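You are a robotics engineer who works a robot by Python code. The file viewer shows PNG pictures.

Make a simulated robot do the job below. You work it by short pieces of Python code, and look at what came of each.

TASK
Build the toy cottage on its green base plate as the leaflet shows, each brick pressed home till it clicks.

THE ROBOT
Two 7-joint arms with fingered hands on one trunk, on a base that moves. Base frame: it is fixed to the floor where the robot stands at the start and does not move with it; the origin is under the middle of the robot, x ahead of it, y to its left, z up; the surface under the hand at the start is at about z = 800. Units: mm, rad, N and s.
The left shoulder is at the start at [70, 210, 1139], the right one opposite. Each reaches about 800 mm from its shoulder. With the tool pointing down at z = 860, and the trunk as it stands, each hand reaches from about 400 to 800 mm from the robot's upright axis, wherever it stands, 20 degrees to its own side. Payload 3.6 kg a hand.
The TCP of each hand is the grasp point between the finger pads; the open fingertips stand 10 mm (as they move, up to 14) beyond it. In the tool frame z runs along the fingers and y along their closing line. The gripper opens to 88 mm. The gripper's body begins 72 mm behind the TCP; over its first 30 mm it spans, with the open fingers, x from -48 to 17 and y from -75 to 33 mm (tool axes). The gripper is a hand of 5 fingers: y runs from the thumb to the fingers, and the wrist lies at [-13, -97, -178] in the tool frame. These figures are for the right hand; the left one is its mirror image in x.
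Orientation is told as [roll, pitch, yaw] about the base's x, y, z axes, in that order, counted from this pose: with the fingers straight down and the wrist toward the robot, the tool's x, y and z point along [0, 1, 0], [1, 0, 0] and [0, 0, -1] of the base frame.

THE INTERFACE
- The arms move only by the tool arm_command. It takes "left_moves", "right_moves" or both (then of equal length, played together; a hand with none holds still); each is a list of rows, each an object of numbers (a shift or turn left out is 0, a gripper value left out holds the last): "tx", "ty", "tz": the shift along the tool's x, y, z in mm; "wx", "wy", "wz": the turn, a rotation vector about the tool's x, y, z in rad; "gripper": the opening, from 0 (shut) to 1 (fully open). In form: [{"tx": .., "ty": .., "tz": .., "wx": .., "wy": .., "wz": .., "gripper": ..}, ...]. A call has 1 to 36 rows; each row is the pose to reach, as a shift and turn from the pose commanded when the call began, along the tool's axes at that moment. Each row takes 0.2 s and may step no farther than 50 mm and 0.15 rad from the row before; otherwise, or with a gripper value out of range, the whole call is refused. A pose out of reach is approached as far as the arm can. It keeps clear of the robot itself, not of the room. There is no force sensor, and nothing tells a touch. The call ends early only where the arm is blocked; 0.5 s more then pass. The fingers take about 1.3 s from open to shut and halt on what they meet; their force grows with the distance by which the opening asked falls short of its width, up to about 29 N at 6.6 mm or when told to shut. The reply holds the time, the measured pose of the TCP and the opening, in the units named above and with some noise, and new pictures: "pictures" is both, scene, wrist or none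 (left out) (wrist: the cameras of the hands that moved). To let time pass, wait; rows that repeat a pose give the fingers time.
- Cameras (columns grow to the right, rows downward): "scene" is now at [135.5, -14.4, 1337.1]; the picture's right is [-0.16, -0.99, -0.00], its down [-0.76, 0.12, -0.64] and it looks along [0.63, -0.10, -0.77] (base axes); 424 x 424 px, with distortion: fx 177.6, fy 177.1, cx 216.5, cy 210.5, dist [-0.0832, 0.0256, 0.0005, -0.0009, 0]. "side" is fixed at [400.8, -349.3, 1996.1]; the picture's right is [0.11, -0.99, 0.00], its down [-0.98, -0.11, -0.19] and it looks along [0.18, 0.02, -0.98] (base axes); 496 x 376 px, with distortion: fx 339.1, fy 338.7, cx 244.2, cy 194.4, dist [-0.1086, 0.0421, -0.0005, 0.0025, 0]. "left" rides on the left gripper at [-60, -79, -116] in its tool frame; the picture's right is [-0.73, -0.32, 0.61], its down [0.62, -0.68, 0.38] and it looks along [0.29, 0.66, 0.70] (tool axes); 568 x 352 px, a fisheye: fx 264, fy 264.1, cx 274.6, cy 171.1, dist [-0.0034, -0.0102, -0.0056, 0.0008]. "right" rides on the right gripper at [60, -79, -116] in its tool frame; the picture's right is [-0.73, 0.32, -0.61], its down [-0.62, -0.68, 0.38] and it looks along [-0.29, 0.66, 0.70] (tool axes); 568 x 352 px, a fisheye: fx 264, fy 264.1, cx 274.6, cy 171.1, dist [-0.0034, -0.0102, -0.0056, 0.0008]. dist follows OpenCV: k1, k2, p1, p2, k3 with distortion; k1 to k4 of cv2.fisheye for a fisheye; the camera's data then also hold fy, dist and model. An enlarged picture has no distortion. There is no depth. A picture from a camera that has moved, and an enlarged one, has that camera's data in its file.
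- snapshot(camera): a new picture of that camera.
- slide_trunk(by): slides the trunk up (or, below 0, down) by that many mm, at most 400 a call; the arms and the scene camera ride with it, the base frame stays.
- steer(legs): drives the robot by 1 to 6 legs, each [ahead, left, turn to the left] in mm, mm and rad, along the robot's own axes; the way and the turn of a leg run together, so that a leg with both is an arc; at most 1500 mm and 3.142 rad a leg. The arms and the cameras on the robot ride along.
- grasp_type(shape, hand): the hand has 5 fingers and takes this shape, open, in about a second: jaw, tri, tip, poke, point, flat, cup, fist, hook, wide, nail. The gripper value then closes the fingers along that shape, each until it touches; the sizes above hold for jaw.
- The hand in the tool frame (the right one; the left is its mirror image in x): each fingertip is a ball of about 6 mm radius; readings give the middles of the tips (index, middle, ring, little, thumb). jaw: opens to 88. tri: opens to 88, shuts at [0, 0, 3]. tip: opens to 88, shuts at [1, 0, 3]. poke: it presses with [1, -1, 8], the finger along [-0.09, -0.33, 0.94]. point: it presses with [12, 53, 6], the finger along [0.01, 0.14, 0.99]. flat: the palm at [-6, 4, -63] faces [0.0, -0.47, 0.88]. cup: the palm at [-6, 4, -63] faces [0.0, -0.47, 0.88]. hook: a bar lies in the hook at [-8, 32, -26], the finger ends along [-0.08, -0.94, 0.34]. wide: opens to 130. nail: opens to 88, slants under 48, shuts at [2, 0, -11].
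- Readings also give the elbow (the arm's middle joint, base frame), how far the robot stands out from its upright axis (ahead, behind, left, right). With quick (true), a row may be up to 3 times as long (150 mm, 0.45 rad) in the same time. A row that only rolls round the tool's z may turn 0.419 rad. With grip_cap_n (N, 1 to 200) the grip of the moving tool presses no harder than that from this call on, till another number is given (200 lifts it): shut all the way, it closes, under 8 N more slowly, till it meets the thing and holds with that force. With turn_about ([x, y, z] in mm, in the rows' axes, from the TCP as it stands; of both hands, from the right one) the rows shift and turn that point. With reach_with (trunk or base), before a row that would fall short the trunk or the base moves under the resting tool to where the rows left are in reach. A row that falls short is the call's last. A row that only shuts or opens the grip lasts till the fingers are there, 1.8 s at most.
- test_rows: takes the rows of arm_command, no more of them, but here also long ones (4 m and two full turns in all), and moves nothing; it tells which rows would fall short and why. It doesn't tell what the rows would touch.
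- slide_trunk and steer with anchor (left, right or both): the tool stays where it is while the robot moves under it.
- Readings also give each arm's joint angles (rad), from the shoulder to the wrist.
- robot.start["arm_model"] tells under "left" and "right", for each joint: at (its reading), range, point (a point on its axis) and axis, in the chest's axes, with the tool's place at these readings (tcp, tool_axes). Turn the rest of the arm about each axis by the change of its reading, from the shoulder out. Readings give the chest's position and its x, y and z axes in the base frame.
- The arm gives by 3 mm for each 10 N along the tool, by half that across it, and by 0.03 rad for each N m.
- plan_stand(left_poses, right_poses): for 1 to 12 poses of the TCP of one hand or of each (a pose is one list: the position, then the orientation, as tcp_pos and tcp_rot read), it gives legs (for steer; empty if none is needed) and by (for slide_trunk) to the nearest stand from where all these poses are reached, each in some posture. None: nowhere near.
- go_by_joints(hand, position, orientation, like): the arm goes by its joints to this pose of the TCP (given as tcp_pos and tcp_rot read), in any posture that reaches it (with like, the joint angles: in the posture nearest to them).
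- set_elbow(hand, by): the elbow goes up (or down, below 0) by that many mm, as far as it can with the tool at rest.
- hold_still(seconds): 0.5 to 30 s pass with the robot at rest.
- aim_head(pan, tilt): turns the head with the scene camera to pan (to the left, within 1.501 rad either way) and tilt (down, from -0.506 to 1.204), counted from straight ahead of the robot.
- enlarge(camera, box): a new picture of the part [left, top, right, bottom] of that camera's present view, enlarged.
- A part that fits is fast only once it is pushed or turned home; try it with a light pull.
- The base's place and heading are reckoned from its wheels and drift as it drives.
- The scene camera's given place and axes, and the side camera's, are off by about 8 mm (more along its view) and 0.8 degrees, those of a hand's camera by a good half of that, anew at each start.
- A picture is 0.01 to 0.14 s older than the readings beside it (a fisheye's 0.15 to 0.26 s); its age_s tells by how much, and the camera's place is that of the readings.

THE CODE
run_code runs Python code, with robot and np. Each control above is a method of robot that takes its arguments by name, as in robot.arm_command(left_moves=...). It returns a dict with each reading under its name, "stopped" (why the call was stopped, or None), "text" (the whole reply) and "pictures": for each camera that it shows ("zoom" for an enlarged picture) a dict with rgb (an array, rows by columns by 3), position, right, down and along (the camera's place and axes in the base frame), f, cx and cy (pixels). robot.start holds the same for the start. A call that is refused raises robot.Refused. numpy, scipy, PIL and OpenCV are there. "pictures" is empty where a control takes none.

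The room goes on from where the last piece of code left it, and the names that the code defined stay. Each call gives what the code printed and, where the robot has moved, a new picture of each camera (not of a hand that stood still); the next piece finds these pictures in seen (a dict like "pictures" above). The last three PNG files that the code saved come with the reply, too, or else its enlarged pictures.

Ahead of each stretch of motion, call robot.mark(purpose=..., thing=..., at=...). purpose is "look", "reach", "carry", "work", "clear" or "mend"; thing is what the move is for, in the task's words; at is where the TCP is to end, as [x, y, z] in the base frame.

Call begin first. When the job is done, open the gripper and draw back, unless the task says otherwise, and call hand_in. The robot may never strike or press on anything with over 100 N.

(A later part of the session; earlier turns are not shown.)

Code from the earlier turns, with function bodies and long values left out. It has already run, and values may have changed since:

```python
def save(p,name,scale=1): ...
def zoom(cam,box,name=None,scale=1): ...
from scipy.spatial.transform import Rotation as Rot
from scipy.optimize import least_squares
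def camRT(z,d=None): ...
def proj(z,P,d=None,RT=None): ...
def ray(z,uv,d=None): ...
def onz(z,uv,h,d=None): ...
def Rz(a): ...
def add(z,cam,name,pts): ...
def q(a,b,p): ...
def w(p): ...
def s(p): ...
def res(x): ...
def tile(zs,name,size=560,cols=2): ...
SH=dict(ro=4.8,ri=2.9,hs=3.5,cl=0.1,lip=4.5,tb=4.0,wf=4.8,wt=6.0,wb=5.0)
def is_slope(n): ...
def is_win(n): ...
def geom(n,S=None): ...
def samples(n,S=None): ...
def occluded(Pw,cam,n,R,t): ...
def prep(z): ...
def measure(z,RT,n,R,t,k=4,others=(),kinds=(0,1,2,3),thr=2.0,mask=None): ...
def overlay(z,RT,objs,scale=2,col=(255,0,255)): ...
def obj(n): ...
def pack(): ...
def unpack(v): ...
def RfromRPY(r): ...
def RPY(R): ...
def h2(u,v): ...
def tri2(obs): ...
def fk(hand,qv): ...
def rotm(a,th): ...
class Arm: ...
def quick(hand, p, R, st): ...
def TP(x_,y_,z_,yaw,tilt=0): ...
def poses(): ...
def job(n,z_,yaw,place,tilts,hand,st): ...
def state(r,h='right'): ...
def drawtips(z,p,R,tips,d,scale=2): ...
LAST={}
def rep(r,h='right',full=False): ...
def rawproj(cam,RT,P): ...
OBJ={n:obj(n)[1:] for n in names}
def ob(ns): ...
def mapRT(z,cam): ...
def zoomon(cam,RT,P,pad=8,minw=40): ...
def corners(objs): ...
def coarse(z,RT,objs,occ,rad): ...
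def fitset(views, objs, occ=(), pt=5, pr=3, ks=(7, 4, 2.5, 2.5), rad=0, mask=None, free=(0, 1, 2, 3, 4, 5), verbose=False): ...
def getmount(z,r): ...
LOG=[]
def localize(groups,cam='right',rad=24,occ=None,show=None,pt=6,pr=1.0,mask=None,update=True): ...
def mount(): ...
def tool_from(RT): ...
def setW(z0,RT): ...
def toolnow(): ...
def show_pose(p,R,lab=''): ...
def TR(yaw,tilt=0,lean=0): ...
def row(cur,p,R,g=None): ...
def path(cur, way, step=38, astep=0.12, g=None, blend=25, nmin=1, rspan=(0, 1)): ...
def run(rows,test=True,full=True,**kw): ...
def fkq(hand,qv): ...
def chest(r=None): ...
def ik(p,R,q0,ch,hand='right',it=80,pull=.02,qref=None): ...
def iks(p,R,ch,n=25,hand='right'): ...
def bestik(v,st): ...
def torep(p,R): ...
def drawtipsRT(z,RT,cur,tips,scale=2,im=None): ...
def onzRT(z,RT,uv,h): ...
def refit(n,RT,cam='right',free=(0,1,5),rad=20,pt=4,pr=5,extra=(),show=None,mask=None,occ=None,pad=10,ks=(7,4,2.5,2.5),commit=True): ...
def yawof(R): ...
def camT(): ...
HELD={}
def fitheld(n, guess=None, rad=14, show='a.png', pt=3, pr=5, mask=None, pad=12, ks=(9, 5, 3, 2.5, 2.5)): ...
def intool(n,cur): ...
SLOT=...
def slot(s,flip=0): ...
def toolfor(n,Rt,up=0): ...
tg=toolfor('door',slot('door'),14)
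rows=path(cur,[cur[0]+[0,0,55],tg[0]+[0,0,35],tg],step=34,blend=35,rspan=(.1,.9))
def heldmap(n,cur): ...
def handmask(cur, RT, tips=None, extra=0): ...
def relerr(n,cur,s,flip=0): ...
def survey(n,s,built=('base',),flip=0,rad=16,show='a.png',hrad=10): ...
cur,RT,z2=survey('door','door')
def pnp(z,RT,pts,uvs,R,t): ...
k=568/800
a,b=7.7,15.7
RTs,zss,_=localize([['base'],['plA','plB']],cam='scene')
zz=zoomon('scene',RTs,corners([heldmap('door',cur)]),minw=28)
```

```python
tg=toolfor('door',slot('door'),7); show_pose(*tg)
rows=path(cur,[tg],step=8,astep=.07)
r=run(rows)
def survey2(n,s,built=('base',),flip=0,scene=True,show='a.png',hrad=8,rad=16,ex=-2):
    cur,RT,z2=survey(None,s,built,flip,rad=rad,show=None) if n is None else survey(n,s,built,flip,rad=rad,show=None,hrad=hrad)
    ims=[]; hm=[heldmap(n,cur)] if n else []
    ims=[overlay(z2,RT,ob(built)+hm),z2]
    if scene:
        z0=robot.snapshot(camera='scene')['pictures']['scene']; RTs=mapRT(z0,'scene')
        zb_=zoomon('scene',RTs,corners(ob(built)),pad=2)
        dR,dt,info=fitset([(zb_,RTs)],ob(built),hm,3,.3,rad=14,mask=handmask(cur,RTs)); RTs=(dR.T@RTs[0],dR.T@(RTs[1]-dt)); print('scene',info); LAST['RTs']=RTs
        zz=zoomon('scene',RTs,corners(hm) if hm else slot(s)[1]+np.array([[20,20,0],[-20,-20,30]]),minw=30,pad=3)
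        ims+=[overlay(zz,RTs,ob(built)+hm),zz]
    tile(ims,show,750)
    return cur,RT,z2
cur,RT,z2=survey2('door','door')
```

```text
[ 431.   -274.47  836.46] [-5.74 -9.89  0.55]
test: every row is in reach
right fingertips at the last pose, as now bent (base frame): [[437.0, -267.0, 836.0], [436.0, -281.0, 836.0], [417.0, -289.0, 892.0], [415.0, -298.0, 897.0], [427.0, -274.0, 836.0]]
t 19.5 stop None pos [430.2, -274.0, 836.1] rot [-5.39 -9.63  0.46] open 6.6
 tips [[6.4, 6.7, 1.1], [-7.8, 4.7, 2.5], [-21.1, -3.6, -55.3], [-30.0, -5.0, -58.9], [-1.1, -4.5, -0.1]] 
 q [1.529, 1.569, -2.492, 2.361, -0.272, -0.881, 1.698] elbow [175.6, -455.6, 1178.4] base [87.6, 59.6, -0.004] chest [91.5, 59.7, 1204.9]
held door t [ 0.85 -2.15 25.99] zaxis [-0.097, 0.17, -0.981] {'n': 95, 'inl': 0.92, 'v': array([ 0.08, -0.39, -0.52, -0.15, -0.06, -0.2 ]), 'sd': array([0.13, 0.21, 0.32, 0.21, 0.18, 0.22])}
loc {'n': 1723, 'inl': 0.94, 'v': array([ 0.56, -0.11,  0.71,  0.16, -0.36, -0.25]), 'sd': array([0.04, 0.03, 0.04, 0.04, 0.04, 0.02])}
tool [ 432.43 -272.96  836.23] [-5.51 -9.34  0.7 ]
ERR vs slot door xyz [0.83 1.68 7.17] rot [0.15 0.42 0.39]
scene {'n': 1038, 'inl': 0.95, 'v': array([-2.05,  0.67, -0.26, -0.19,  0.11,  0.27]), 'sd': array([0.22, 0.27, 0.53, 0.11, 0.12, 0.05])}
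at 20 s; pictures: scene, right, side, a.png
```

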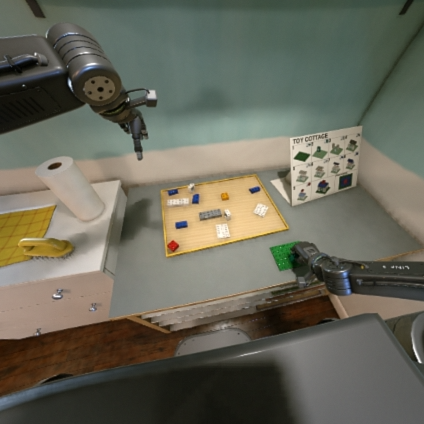

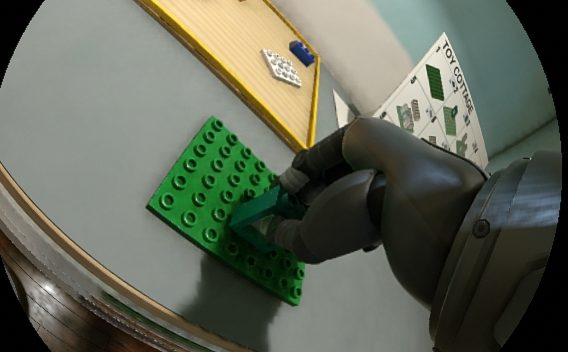

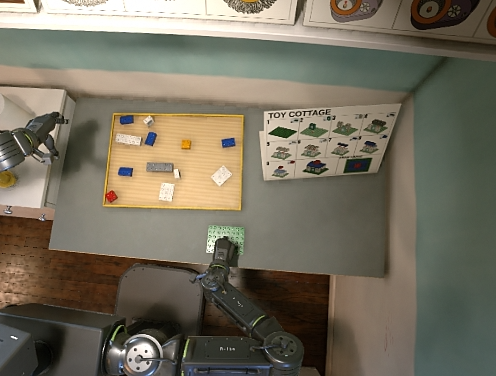

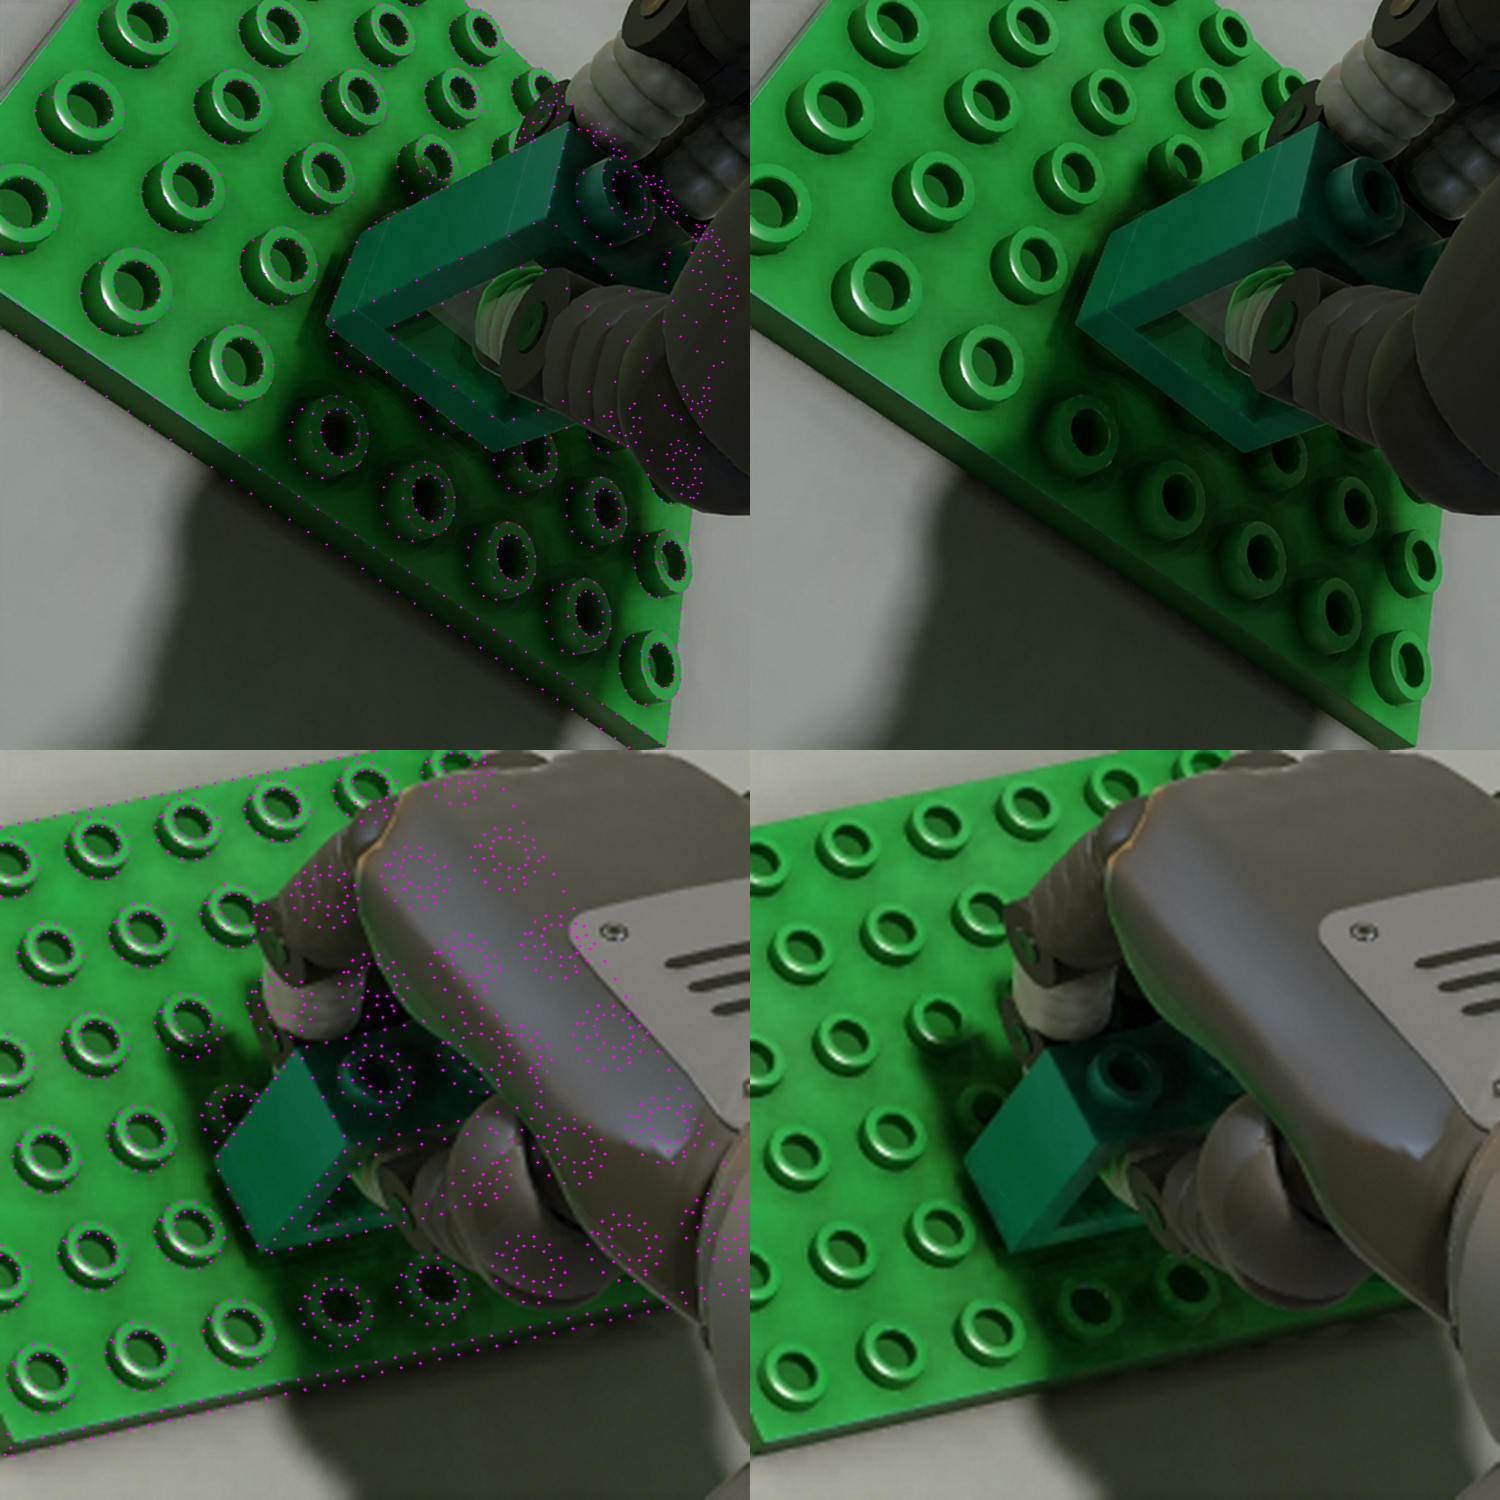

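```python
robot.mark(purpose='work',thing='teal door brick',at=toolfor('door',slot('door'))[0].tolist())
rows=[row(cur,*toolfor('door',slot('door'),u)) for u in(5.5,4,2.5)]
r=run(rows,test=False,full=False)
cur,RT,z2=survey2('door','door')
```

```text
t 20.4 stop None pos [428.7, -273.9, 833.2] rot [ -5.5  -10.2   -0.06] open 6.6
held door t [ 0.82 -2.14 25.96] zaxis [-0.096, 0.169, -0.981] {'n': 97, 'inl': 0.82, 'v': array([-0.02, -0.  , -0.03, -0.03, -0.06,  0.16]), 'sd': array([0.14, 0.22, 0.33, 0.22, 0.18, 0.23])}
loc {'n': 1715, 'inl': 0.93, 'v': array([-0.8 , -0.05, -1.2 , -0.17,  0.21,  0.25]), 'sd': array([0.04, 0.03, 0.04, 0.04, 0.03, 0.02])}
tool [ 431.36 -273.65  833.35] [ -5.52 -10.08  -0.05]
ERR vs slot door xyz [0.06 0.97 4.36] rot [ 0.08 -0.37 -0.53]
scene {'n': 1039, 'inl': 0.95, 'v': array([-1.18,  0.75,  0.81, -0.08, -0.03,  0.02]), 'sd': array([0.23, 0.28, 0.54, 0.11, 0.12, 0.04])}
at 20 s; pictures: scene, side, a.png
```

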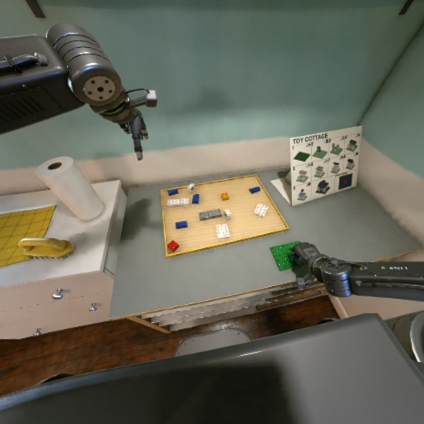

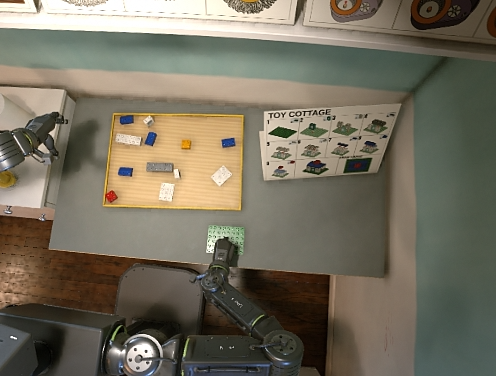

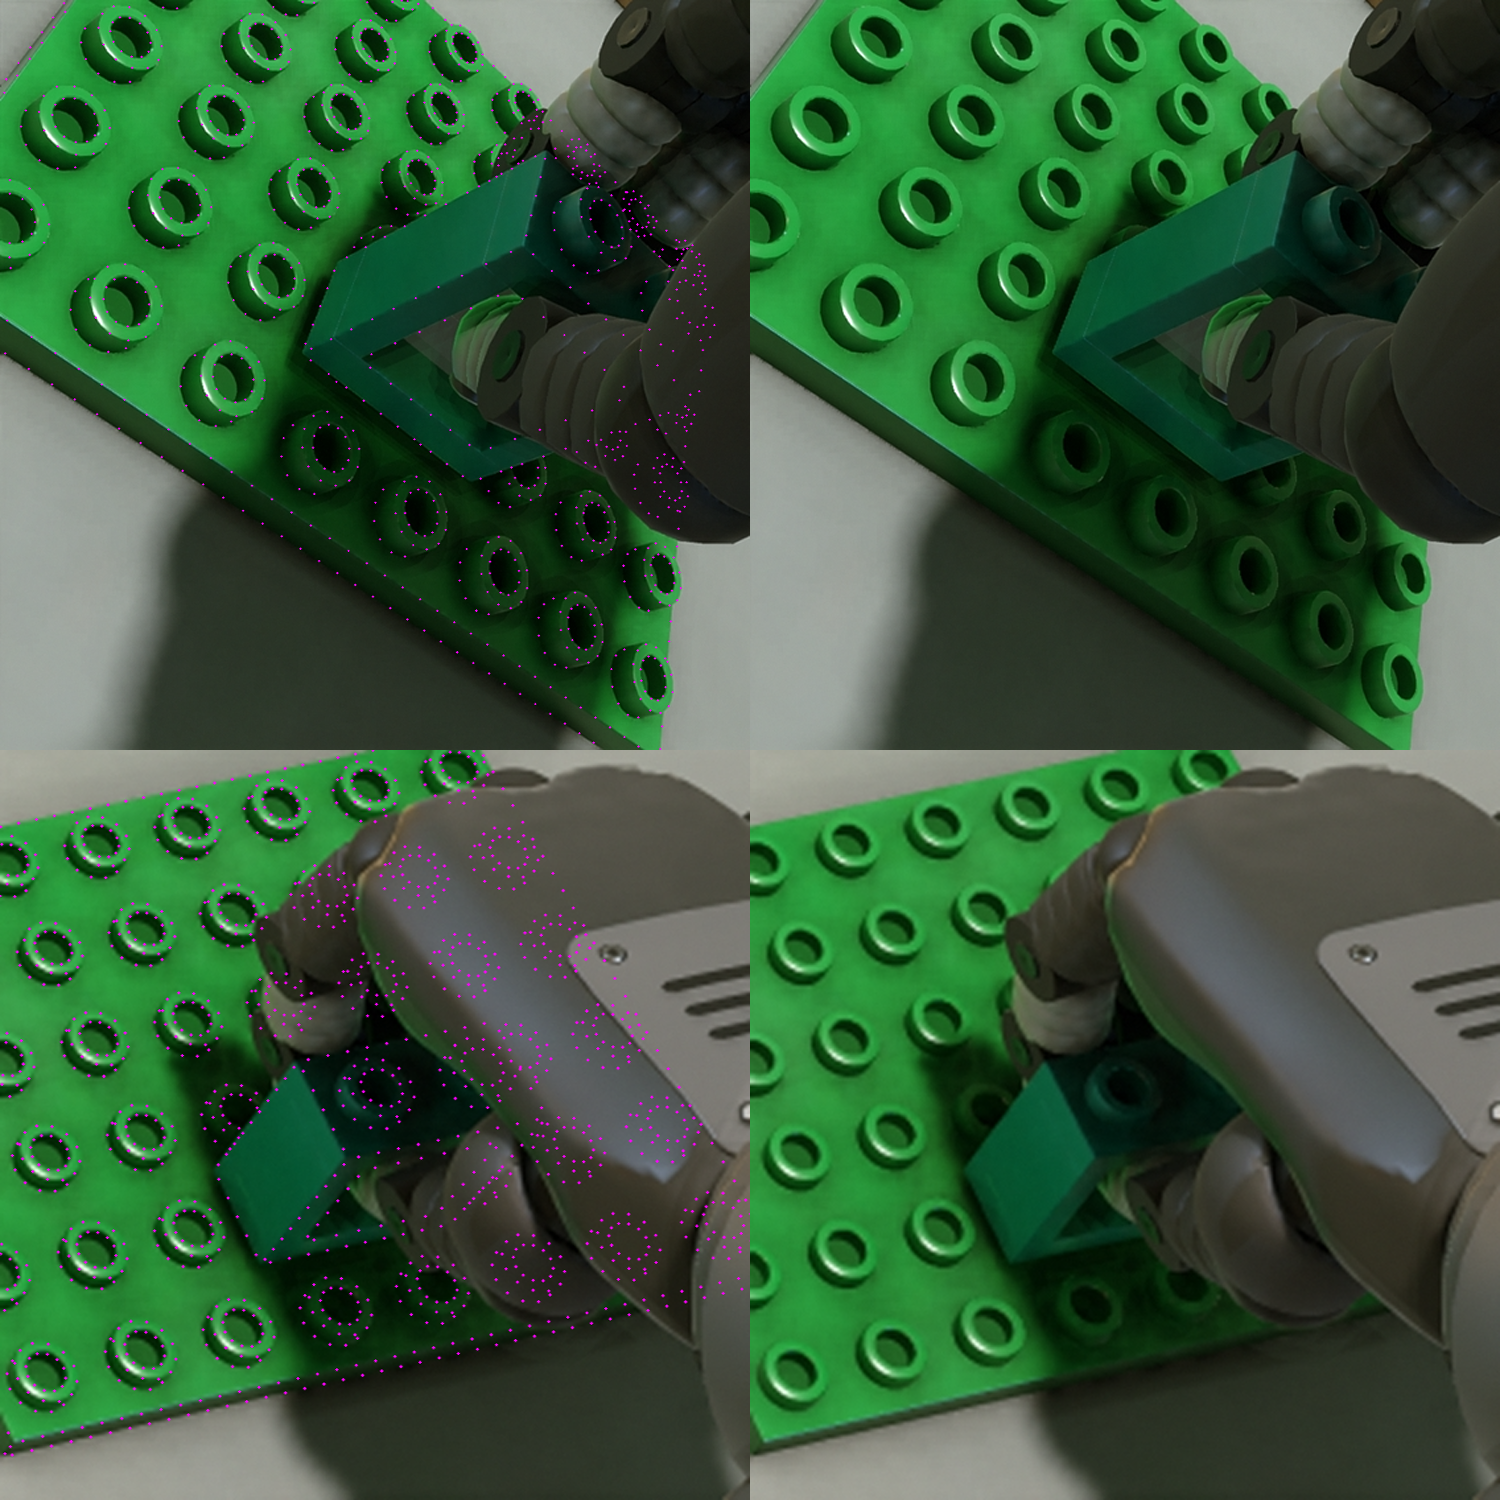

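```python
def shift(cur,d,g=None,rv=None):
    R=cur[1] if rv is None else Rot.from_rotvec(np.radians(rv)).as_matrix()@cur[1]
    return row(cur,cur[0]+np.array(d,float),R,g)
r=run([shift(cur,[0,-.6,-2]),shift(cur,[0,-.6,-4]),shift(cur,[0,-.6,-6])],test=False,full=True)
cur,RT,z2=survey2('door','door',hrad=14)
```

```text
t 21.4 stop None pos [429.8, -274.7, 831.1] rot [ -5.61 -10.49  -0.06] open 7.2
 tips [[6.3, 4.8, 1.8], [-7.8, 4.7, 2.5], [-21.1, -3.6, -55.3], [-30.0, -5.0, -58.9], [-1.1, -4.5, -0.1]] 
 q [1.508, 1.546, -2.499, 2.347, -0.319, -0.899, 1.752] elbow [179.3, -456.1, 1179.0] base [87.6, 59.6, -0.004] chest [91.6, 61.0, 1204.5]
held door t [ 0.28 -1.99 24.89] zaxis [-0.087, 0.175, -0.981] {'n': 95, 'inl': 0.87, 'v': array([-0.35,  0.26, -1.07,  0.26, -0.43, -0.86]), 'sd': array([0.14, 0.22, 0.33, 0.22, 0.18, 0.24])}
loc {'n': 1693, 'inl': 0.94, 'v': array([ 0.21, -0.4 ,  0.8 ,  0.11,  0.21, -0.11]), 'sd': array([0.04, 0.03, 0.04, 0.04, 0.03, 0.03])}
tool [ 431.39 -273.12  831.97] [ -5.67 -10.4    0.07]
ERR vs slot door xyz [0.18 0.99 4.13] rot [-0.63 -0.31  0.31]
scene {'n': 1036, 'inl': 0.96, 'v': array([-1.44,  1.13,  0.03, -0.17, -0.23,  0.13]), 'sd': array([0.23, 0.28, 0.54, 0.11, 0.12, 0.04])}
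at 21 s; pictures: scene, side, a.png
```

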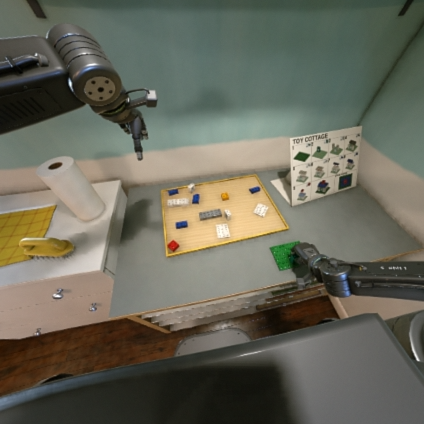

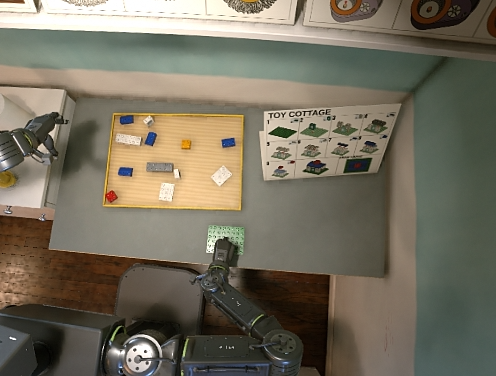

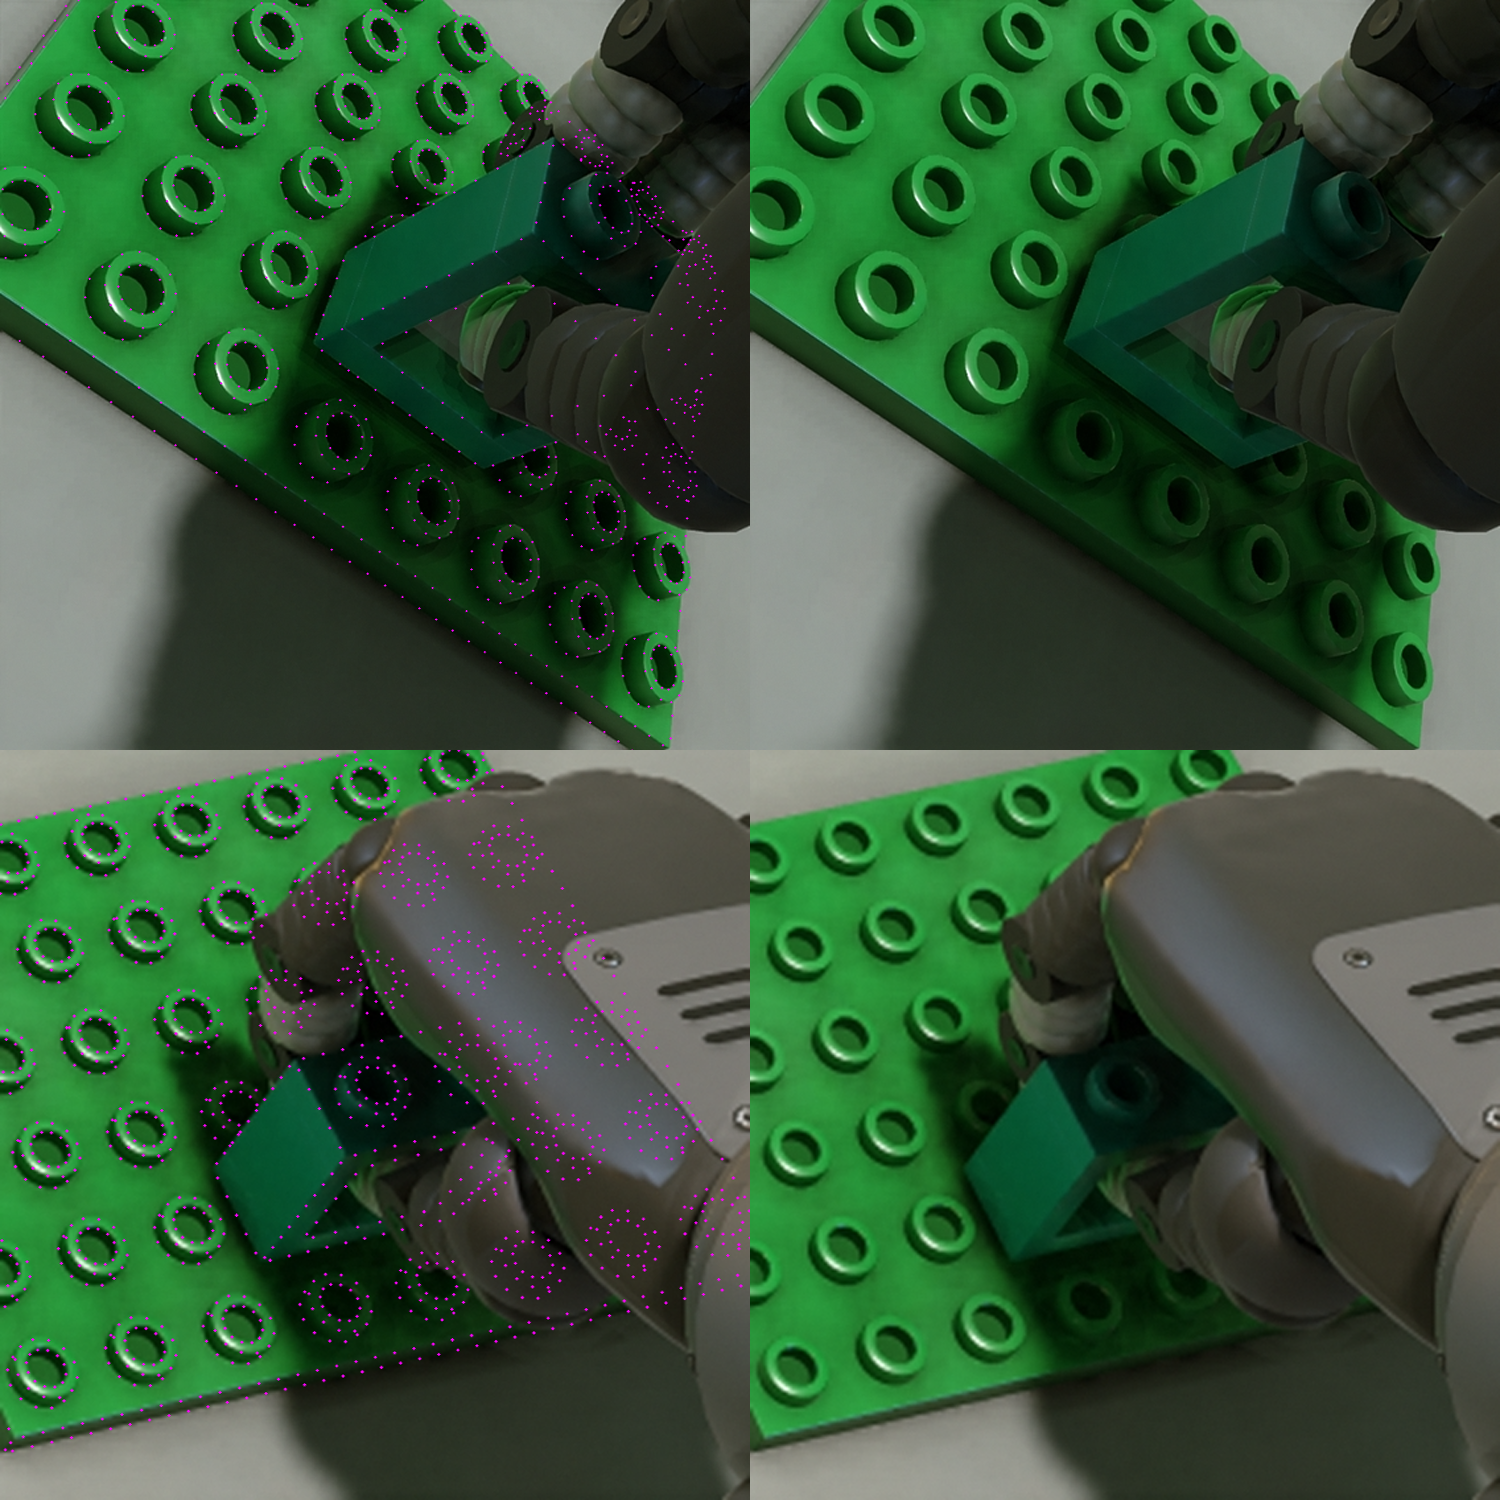

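```python
r=run([shift(cur,[0,-1,0]),shift(cur,[0,-2,0])],test=False,full=True)
cur,RT,z2=survey2('door','door',hrad=24,scene=False)
```

```text
t 22.0 stop None pos [430.0, -275.0, 830.9] rot [ -5.61 -10.37   0.  ] open 7.4
 tips [[6.3, 4.8, 1.8], [-7.8, 4.7, 2.5], [-21.1, -3.6, -55.3], [-30.0, -5.0, -58.9], [-1.1, -4.5, -0.1]] 
 q [1.508, 1.548, -2.498, 2.344, -0.319, -0.892, 1.751] elbow [181.1, -457.5, 1181.7] base [87.6, 59.7, -0.004] chest [89.0, 61.7, 1205.0]
held door t [ 0.22 -1.8  24.68] zaxis [-0.088, 0.178, -0.98] {'n': 94, 'inl': 0.81, 'v': array([-0.09,  0.25, -0.19,  0.15,  0.15, -0.47]), 'sd': array([0.14, 0.22, 0.34, 0.22, 0.19, 0.24])}
loc {'n': 1697, 'inl': 0.94, 'v': array([ 0.11, -0.23,  0.12, -0.01,  0.06,  0.06]), 'sd': array([0.04, 0.03, 0.04, 0.04, 0.03, 0.02])}
tool [ 431.39 -273.12  831.55] [ -5.64 -10.42   0.09]
ERR vs slot door xyz [0.33 0.96 3.94] rot [-0.53 -0.15  0.81]
at 22 s; pictures: scene, side, a.png
```

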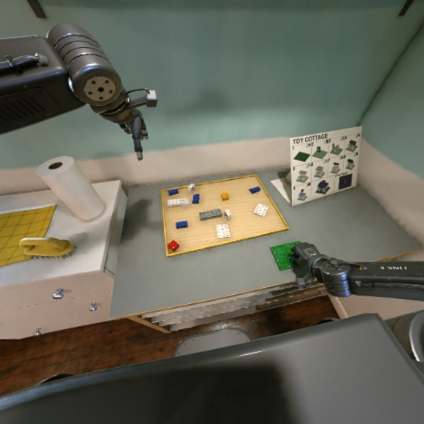

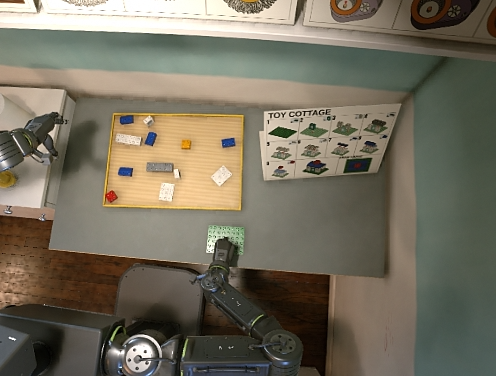

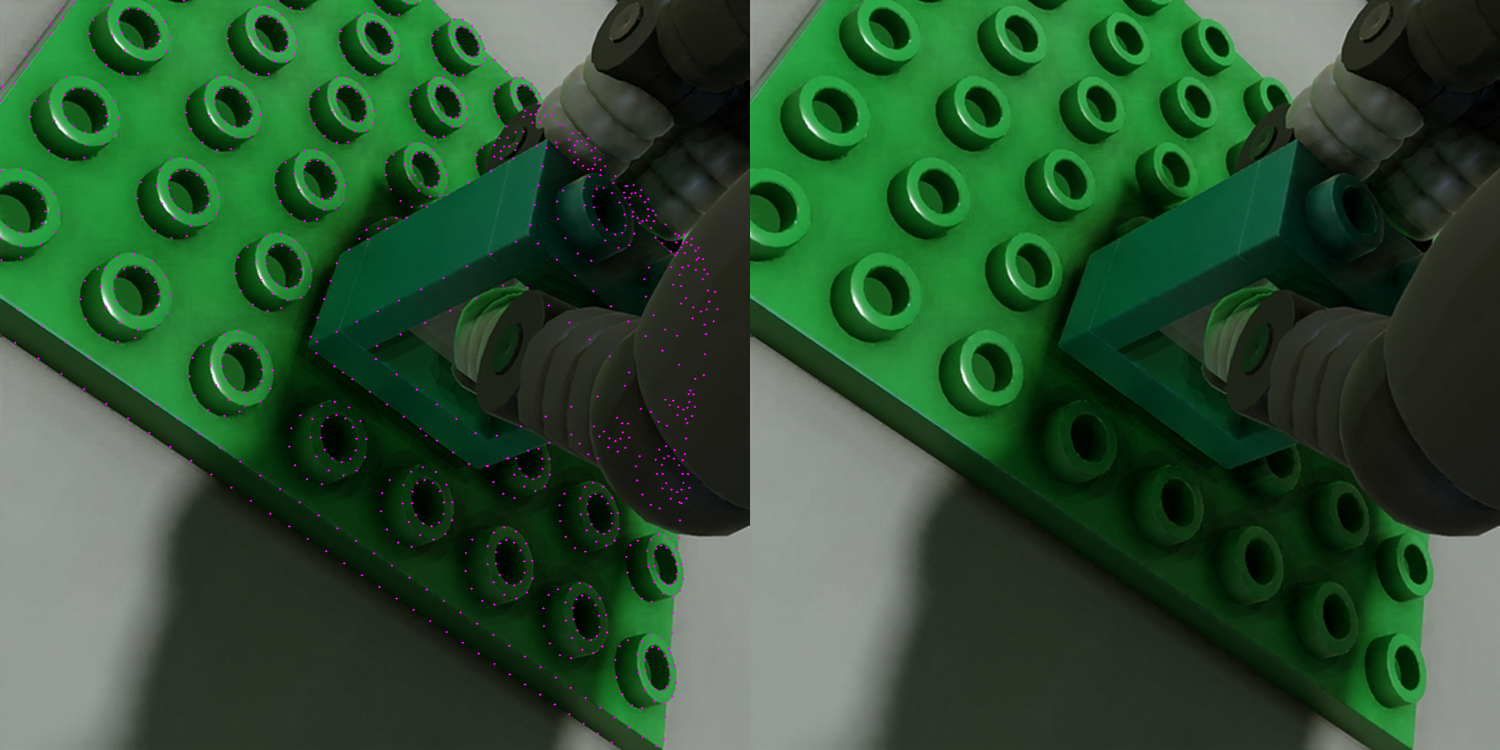

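```python
def scene_loc(built,hm,cur):
    z0=robot.snapshot(camera='scene')['pictures']['scene']; RTs=mapRT(z0,'scene')
    zb_=zoomon('scene',RTs,corners(ob(built)),pad=2); zz=zoomon('scene',RTs,corners(hm) if hm else corners(ob(built)),minw=32,pad=3)
    dR,dt,info=fitset([(zb_,RTs),(zz,RTs)],ob(built),hm,3,.3,rad=14,mask=handmask(cur,RTs)); RTs=(dR.T@RTs[0],dR.T@(RTs[1]-dt))
    return RTs,zz,info
def multimask(cur,RTs_,ex=-2):
    ms={}
    return ms
def fitset2(views,objs,occ,cur,ex=-1,**kw):
    # like fitset, but with the hand masked out per view
    global measure
    m0=measure
    def m1(z,RT,n,R,t,k=4,others=(),kinds=(0,1,2,3),thr=2.0,mask=None): return m0(z,RT,n,R,t,k,others,kinds,thr,handmask(cur,RT,extra=ex))
    measure=m1
    try: return fitset(views,objs,occ,**kw)
    finally: measure=m0
hm=[heldmap('door',cur)]
RTs,zz,info=scene_loc(['base'],hm,cur); print(info)
zh=zoomon('right',RT,corners(hm),pad=10)
for vs in ([(zh,RT),(zz,RTs)],[(zz,RTs)]):
    dR,dt,info=fitset2(vs,hm,[],cur,pt=2,pr=2,ks=(4,2.5,2.5)); t=dR@hm[0][2]+dt; print(OBJ['base'][0].T@(t-slot('door')[1]),info)
```

```text
{'n': 1797, 'inl': 0.93, 'v': array([-1.7 ,  1.6 ,  0.4 , -0.17, -0.24,  0.06]), 'sd': array([0.17, 0.21, 0.41, 0.08, 0.09, 0.03])}
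[0.43 0.85 3.75] {'n': 217, 'inl': 0.78, 'v': array([ 0.19, -0.14, -0.2 ,  0.11,  0.27,  0.14]), 'sd': array([0.08, 0.06, 0.09, 0.11, 0.12, 0.2 ])}
[0.23 0.97 3.98] {'n': 118, 'inl': 0.74, 'v': array([ 0.02, -0.09,  0.04,  0.27,  0.36, -0.21]), 'sd': array([0.55, 0.79, 1.51, 0.3 , 0.23, 0.47])}
at 22 s; pictures: 148_zoom.png, 149_zoom.png, 150_zoom.png
```

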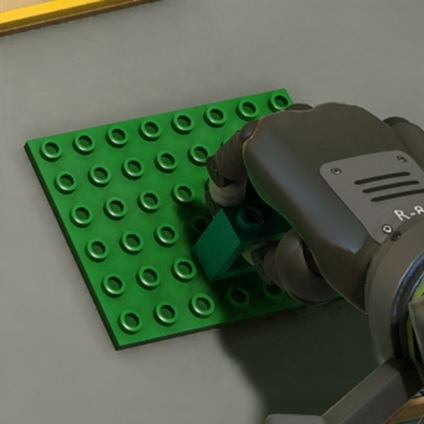

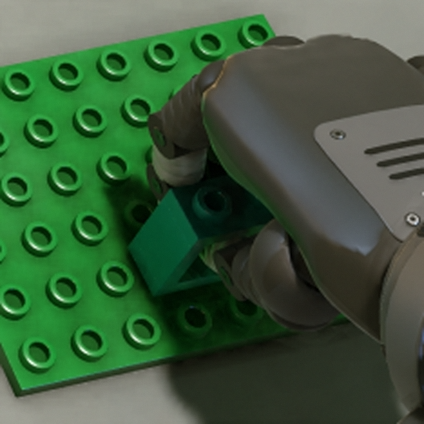

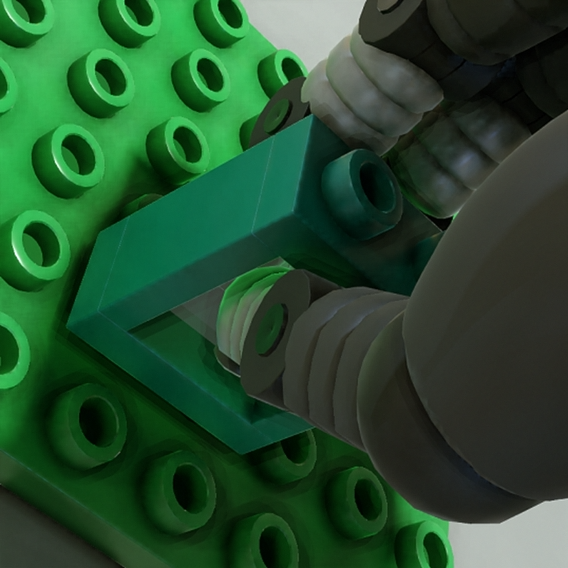

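```python
r=run([shift(cur,[0,.5,-1.5],g=0),shift(cur,[0,.8,-3.2]),shift(cur,[0,.8,-5])],test=False,full=True,grip_cap_n=28)
cur,RT,z2=survey2('door','door',hrad=30,scene=False)
```

```text
t 23.2 stop None pos [430.0, -277.0, 827.4] rot [ -5.61 -10.37  -0.4 ] open 4.8
 tips [[7.7, 1.9, 0.8], [-7.1, 4.7, 1.6], [-21.1, -3.6, -55.3], [-30.0, -5.0, -58.9], [-0.7, -3.7, -0.1]] 
 q [1.51, 1.538, -2.506, 2.337, -0.323, -0.902, 1.766] elbow [181.0, -456.8, 1178.8] base [87.6, 59.6, -0.004] chest [90.5, 60.1, 1202.2]
held door t [ 1.88 -2.37 23.72] zaxis [-0.093, 0.175, -0.98] {'n': 100, 'inl': 0.81, 'v': array([ 1.56, -0.62, -0.96, -0.42,  0.84, -2.85]), 'sd': array([0.13, 0.2 , 0.3 , 0.2 , 0.19, 0.23])}
loc {'n': 1631, 'inl': 0.94, 'v': array([-0.31,  2.02,  0.9 , -0.06, -0.22, -0.25]), 'sd': array([0.05, 0.03, 0.04, 0.04, 0.03, 0.03])}
tool [ 432.11 -275.95  826.79] [ -5.62 -10.31  -0.07]
ERR vs slot door xyz [ 0.25 -0.11 -0.14] rot [-0.19 -0.21  3.63]
at 23 s; pictures: scene, right, side, a.png
```

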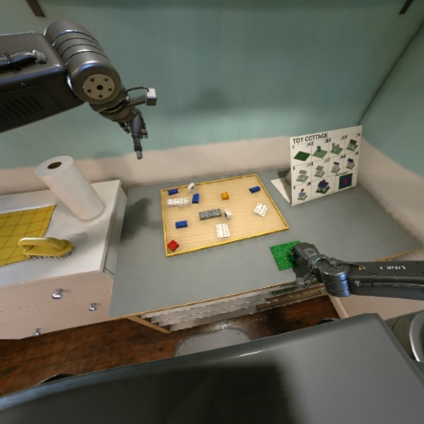

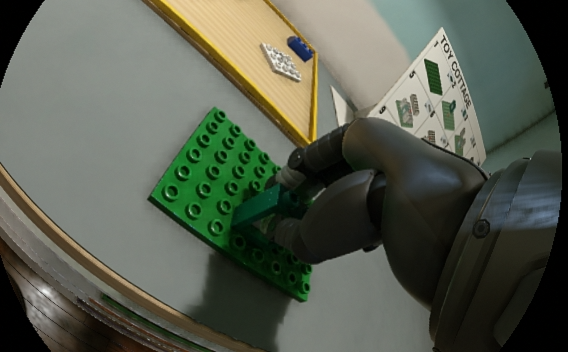

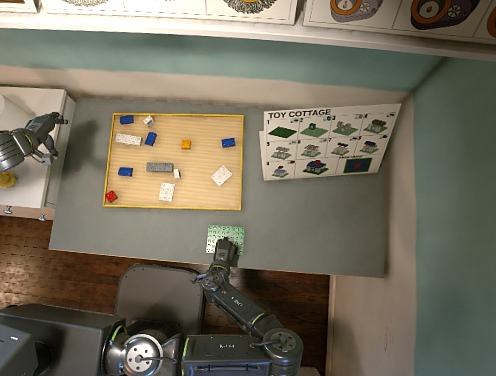

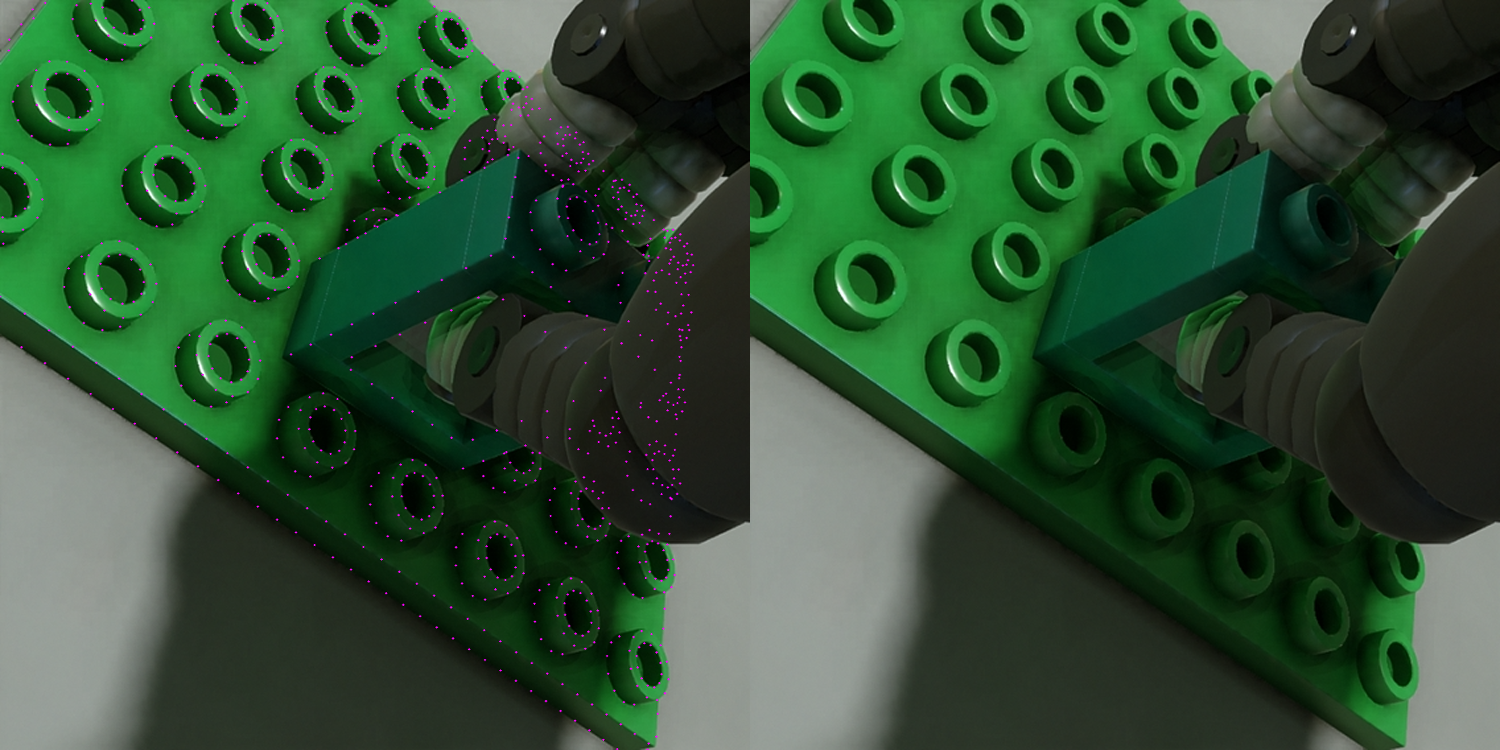

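```python
r=run([shift(cur,[0,0,4],g=0),shift(cur,[0,0,7.5]),shift(cur,[0,0,9.5])],test=False,full=True,grip_cap_n=12)
cur,RT,z2=survey2('door','door',hrad=20,scene=True)
```

```text
t 24.4 stop None pos [429.3, -276.1, 829.4] rot [ -5.56 -10.03   0.  ] open 6.8
 tips [[5.7, 4.9, 1.0], [-8.2, 5.1, 2.3], [-21.1, -3.6, -55.3], [-30.0, -5.0, -58.9], [-0.5, -4.6, 0.8]] 
 q [1.515, 1.566, -2.494, 2.354, -0.302, -0.888, 1.726] elbow [173.9, -455.2, 1175.4] base [87.6, 59.7, -0.004] chest [91.4, 60.2, 1202.8]
held door t [ 2.23 -2.52 24.37] zaxis [-0.099, 0.19, -0.977] {'n': 96, 'inl': 0.59, 'v': array([ 0.23,  0.13,  0.71,  0.73,  0.59, -1.24]), 'sd': array([0.18, 0.27, 0.4 , 0.26, 0.25, 0.28])}
loc {'n': 1693, 'inl': 0.92, 'v': array([-2.03, -2.93,  1.33, -0.08, -0.93,  0.16]), 'sd': array([0.05, 0.03, 0.04, 0.04, 0.03, 0.03])}
tool [ 431.95 -274.53  828.46] [-5.4  -8.94  0.11]
ERR vs slot door xyz [-0.44  1.72  0.8 ] rot [0.58 1.96 5.1 ]
scene {'n': 1066, 'inl': 0.94, 'v': array([ 0.19,  2.2 ,  0.39,  0.39, -0.1 ,  0.89]), 'sd': array([0.22, 0.28, 0.55, 0.11, 0.12, 0.04])}
at 25 s; pictures: scene, right, side, a.png
```

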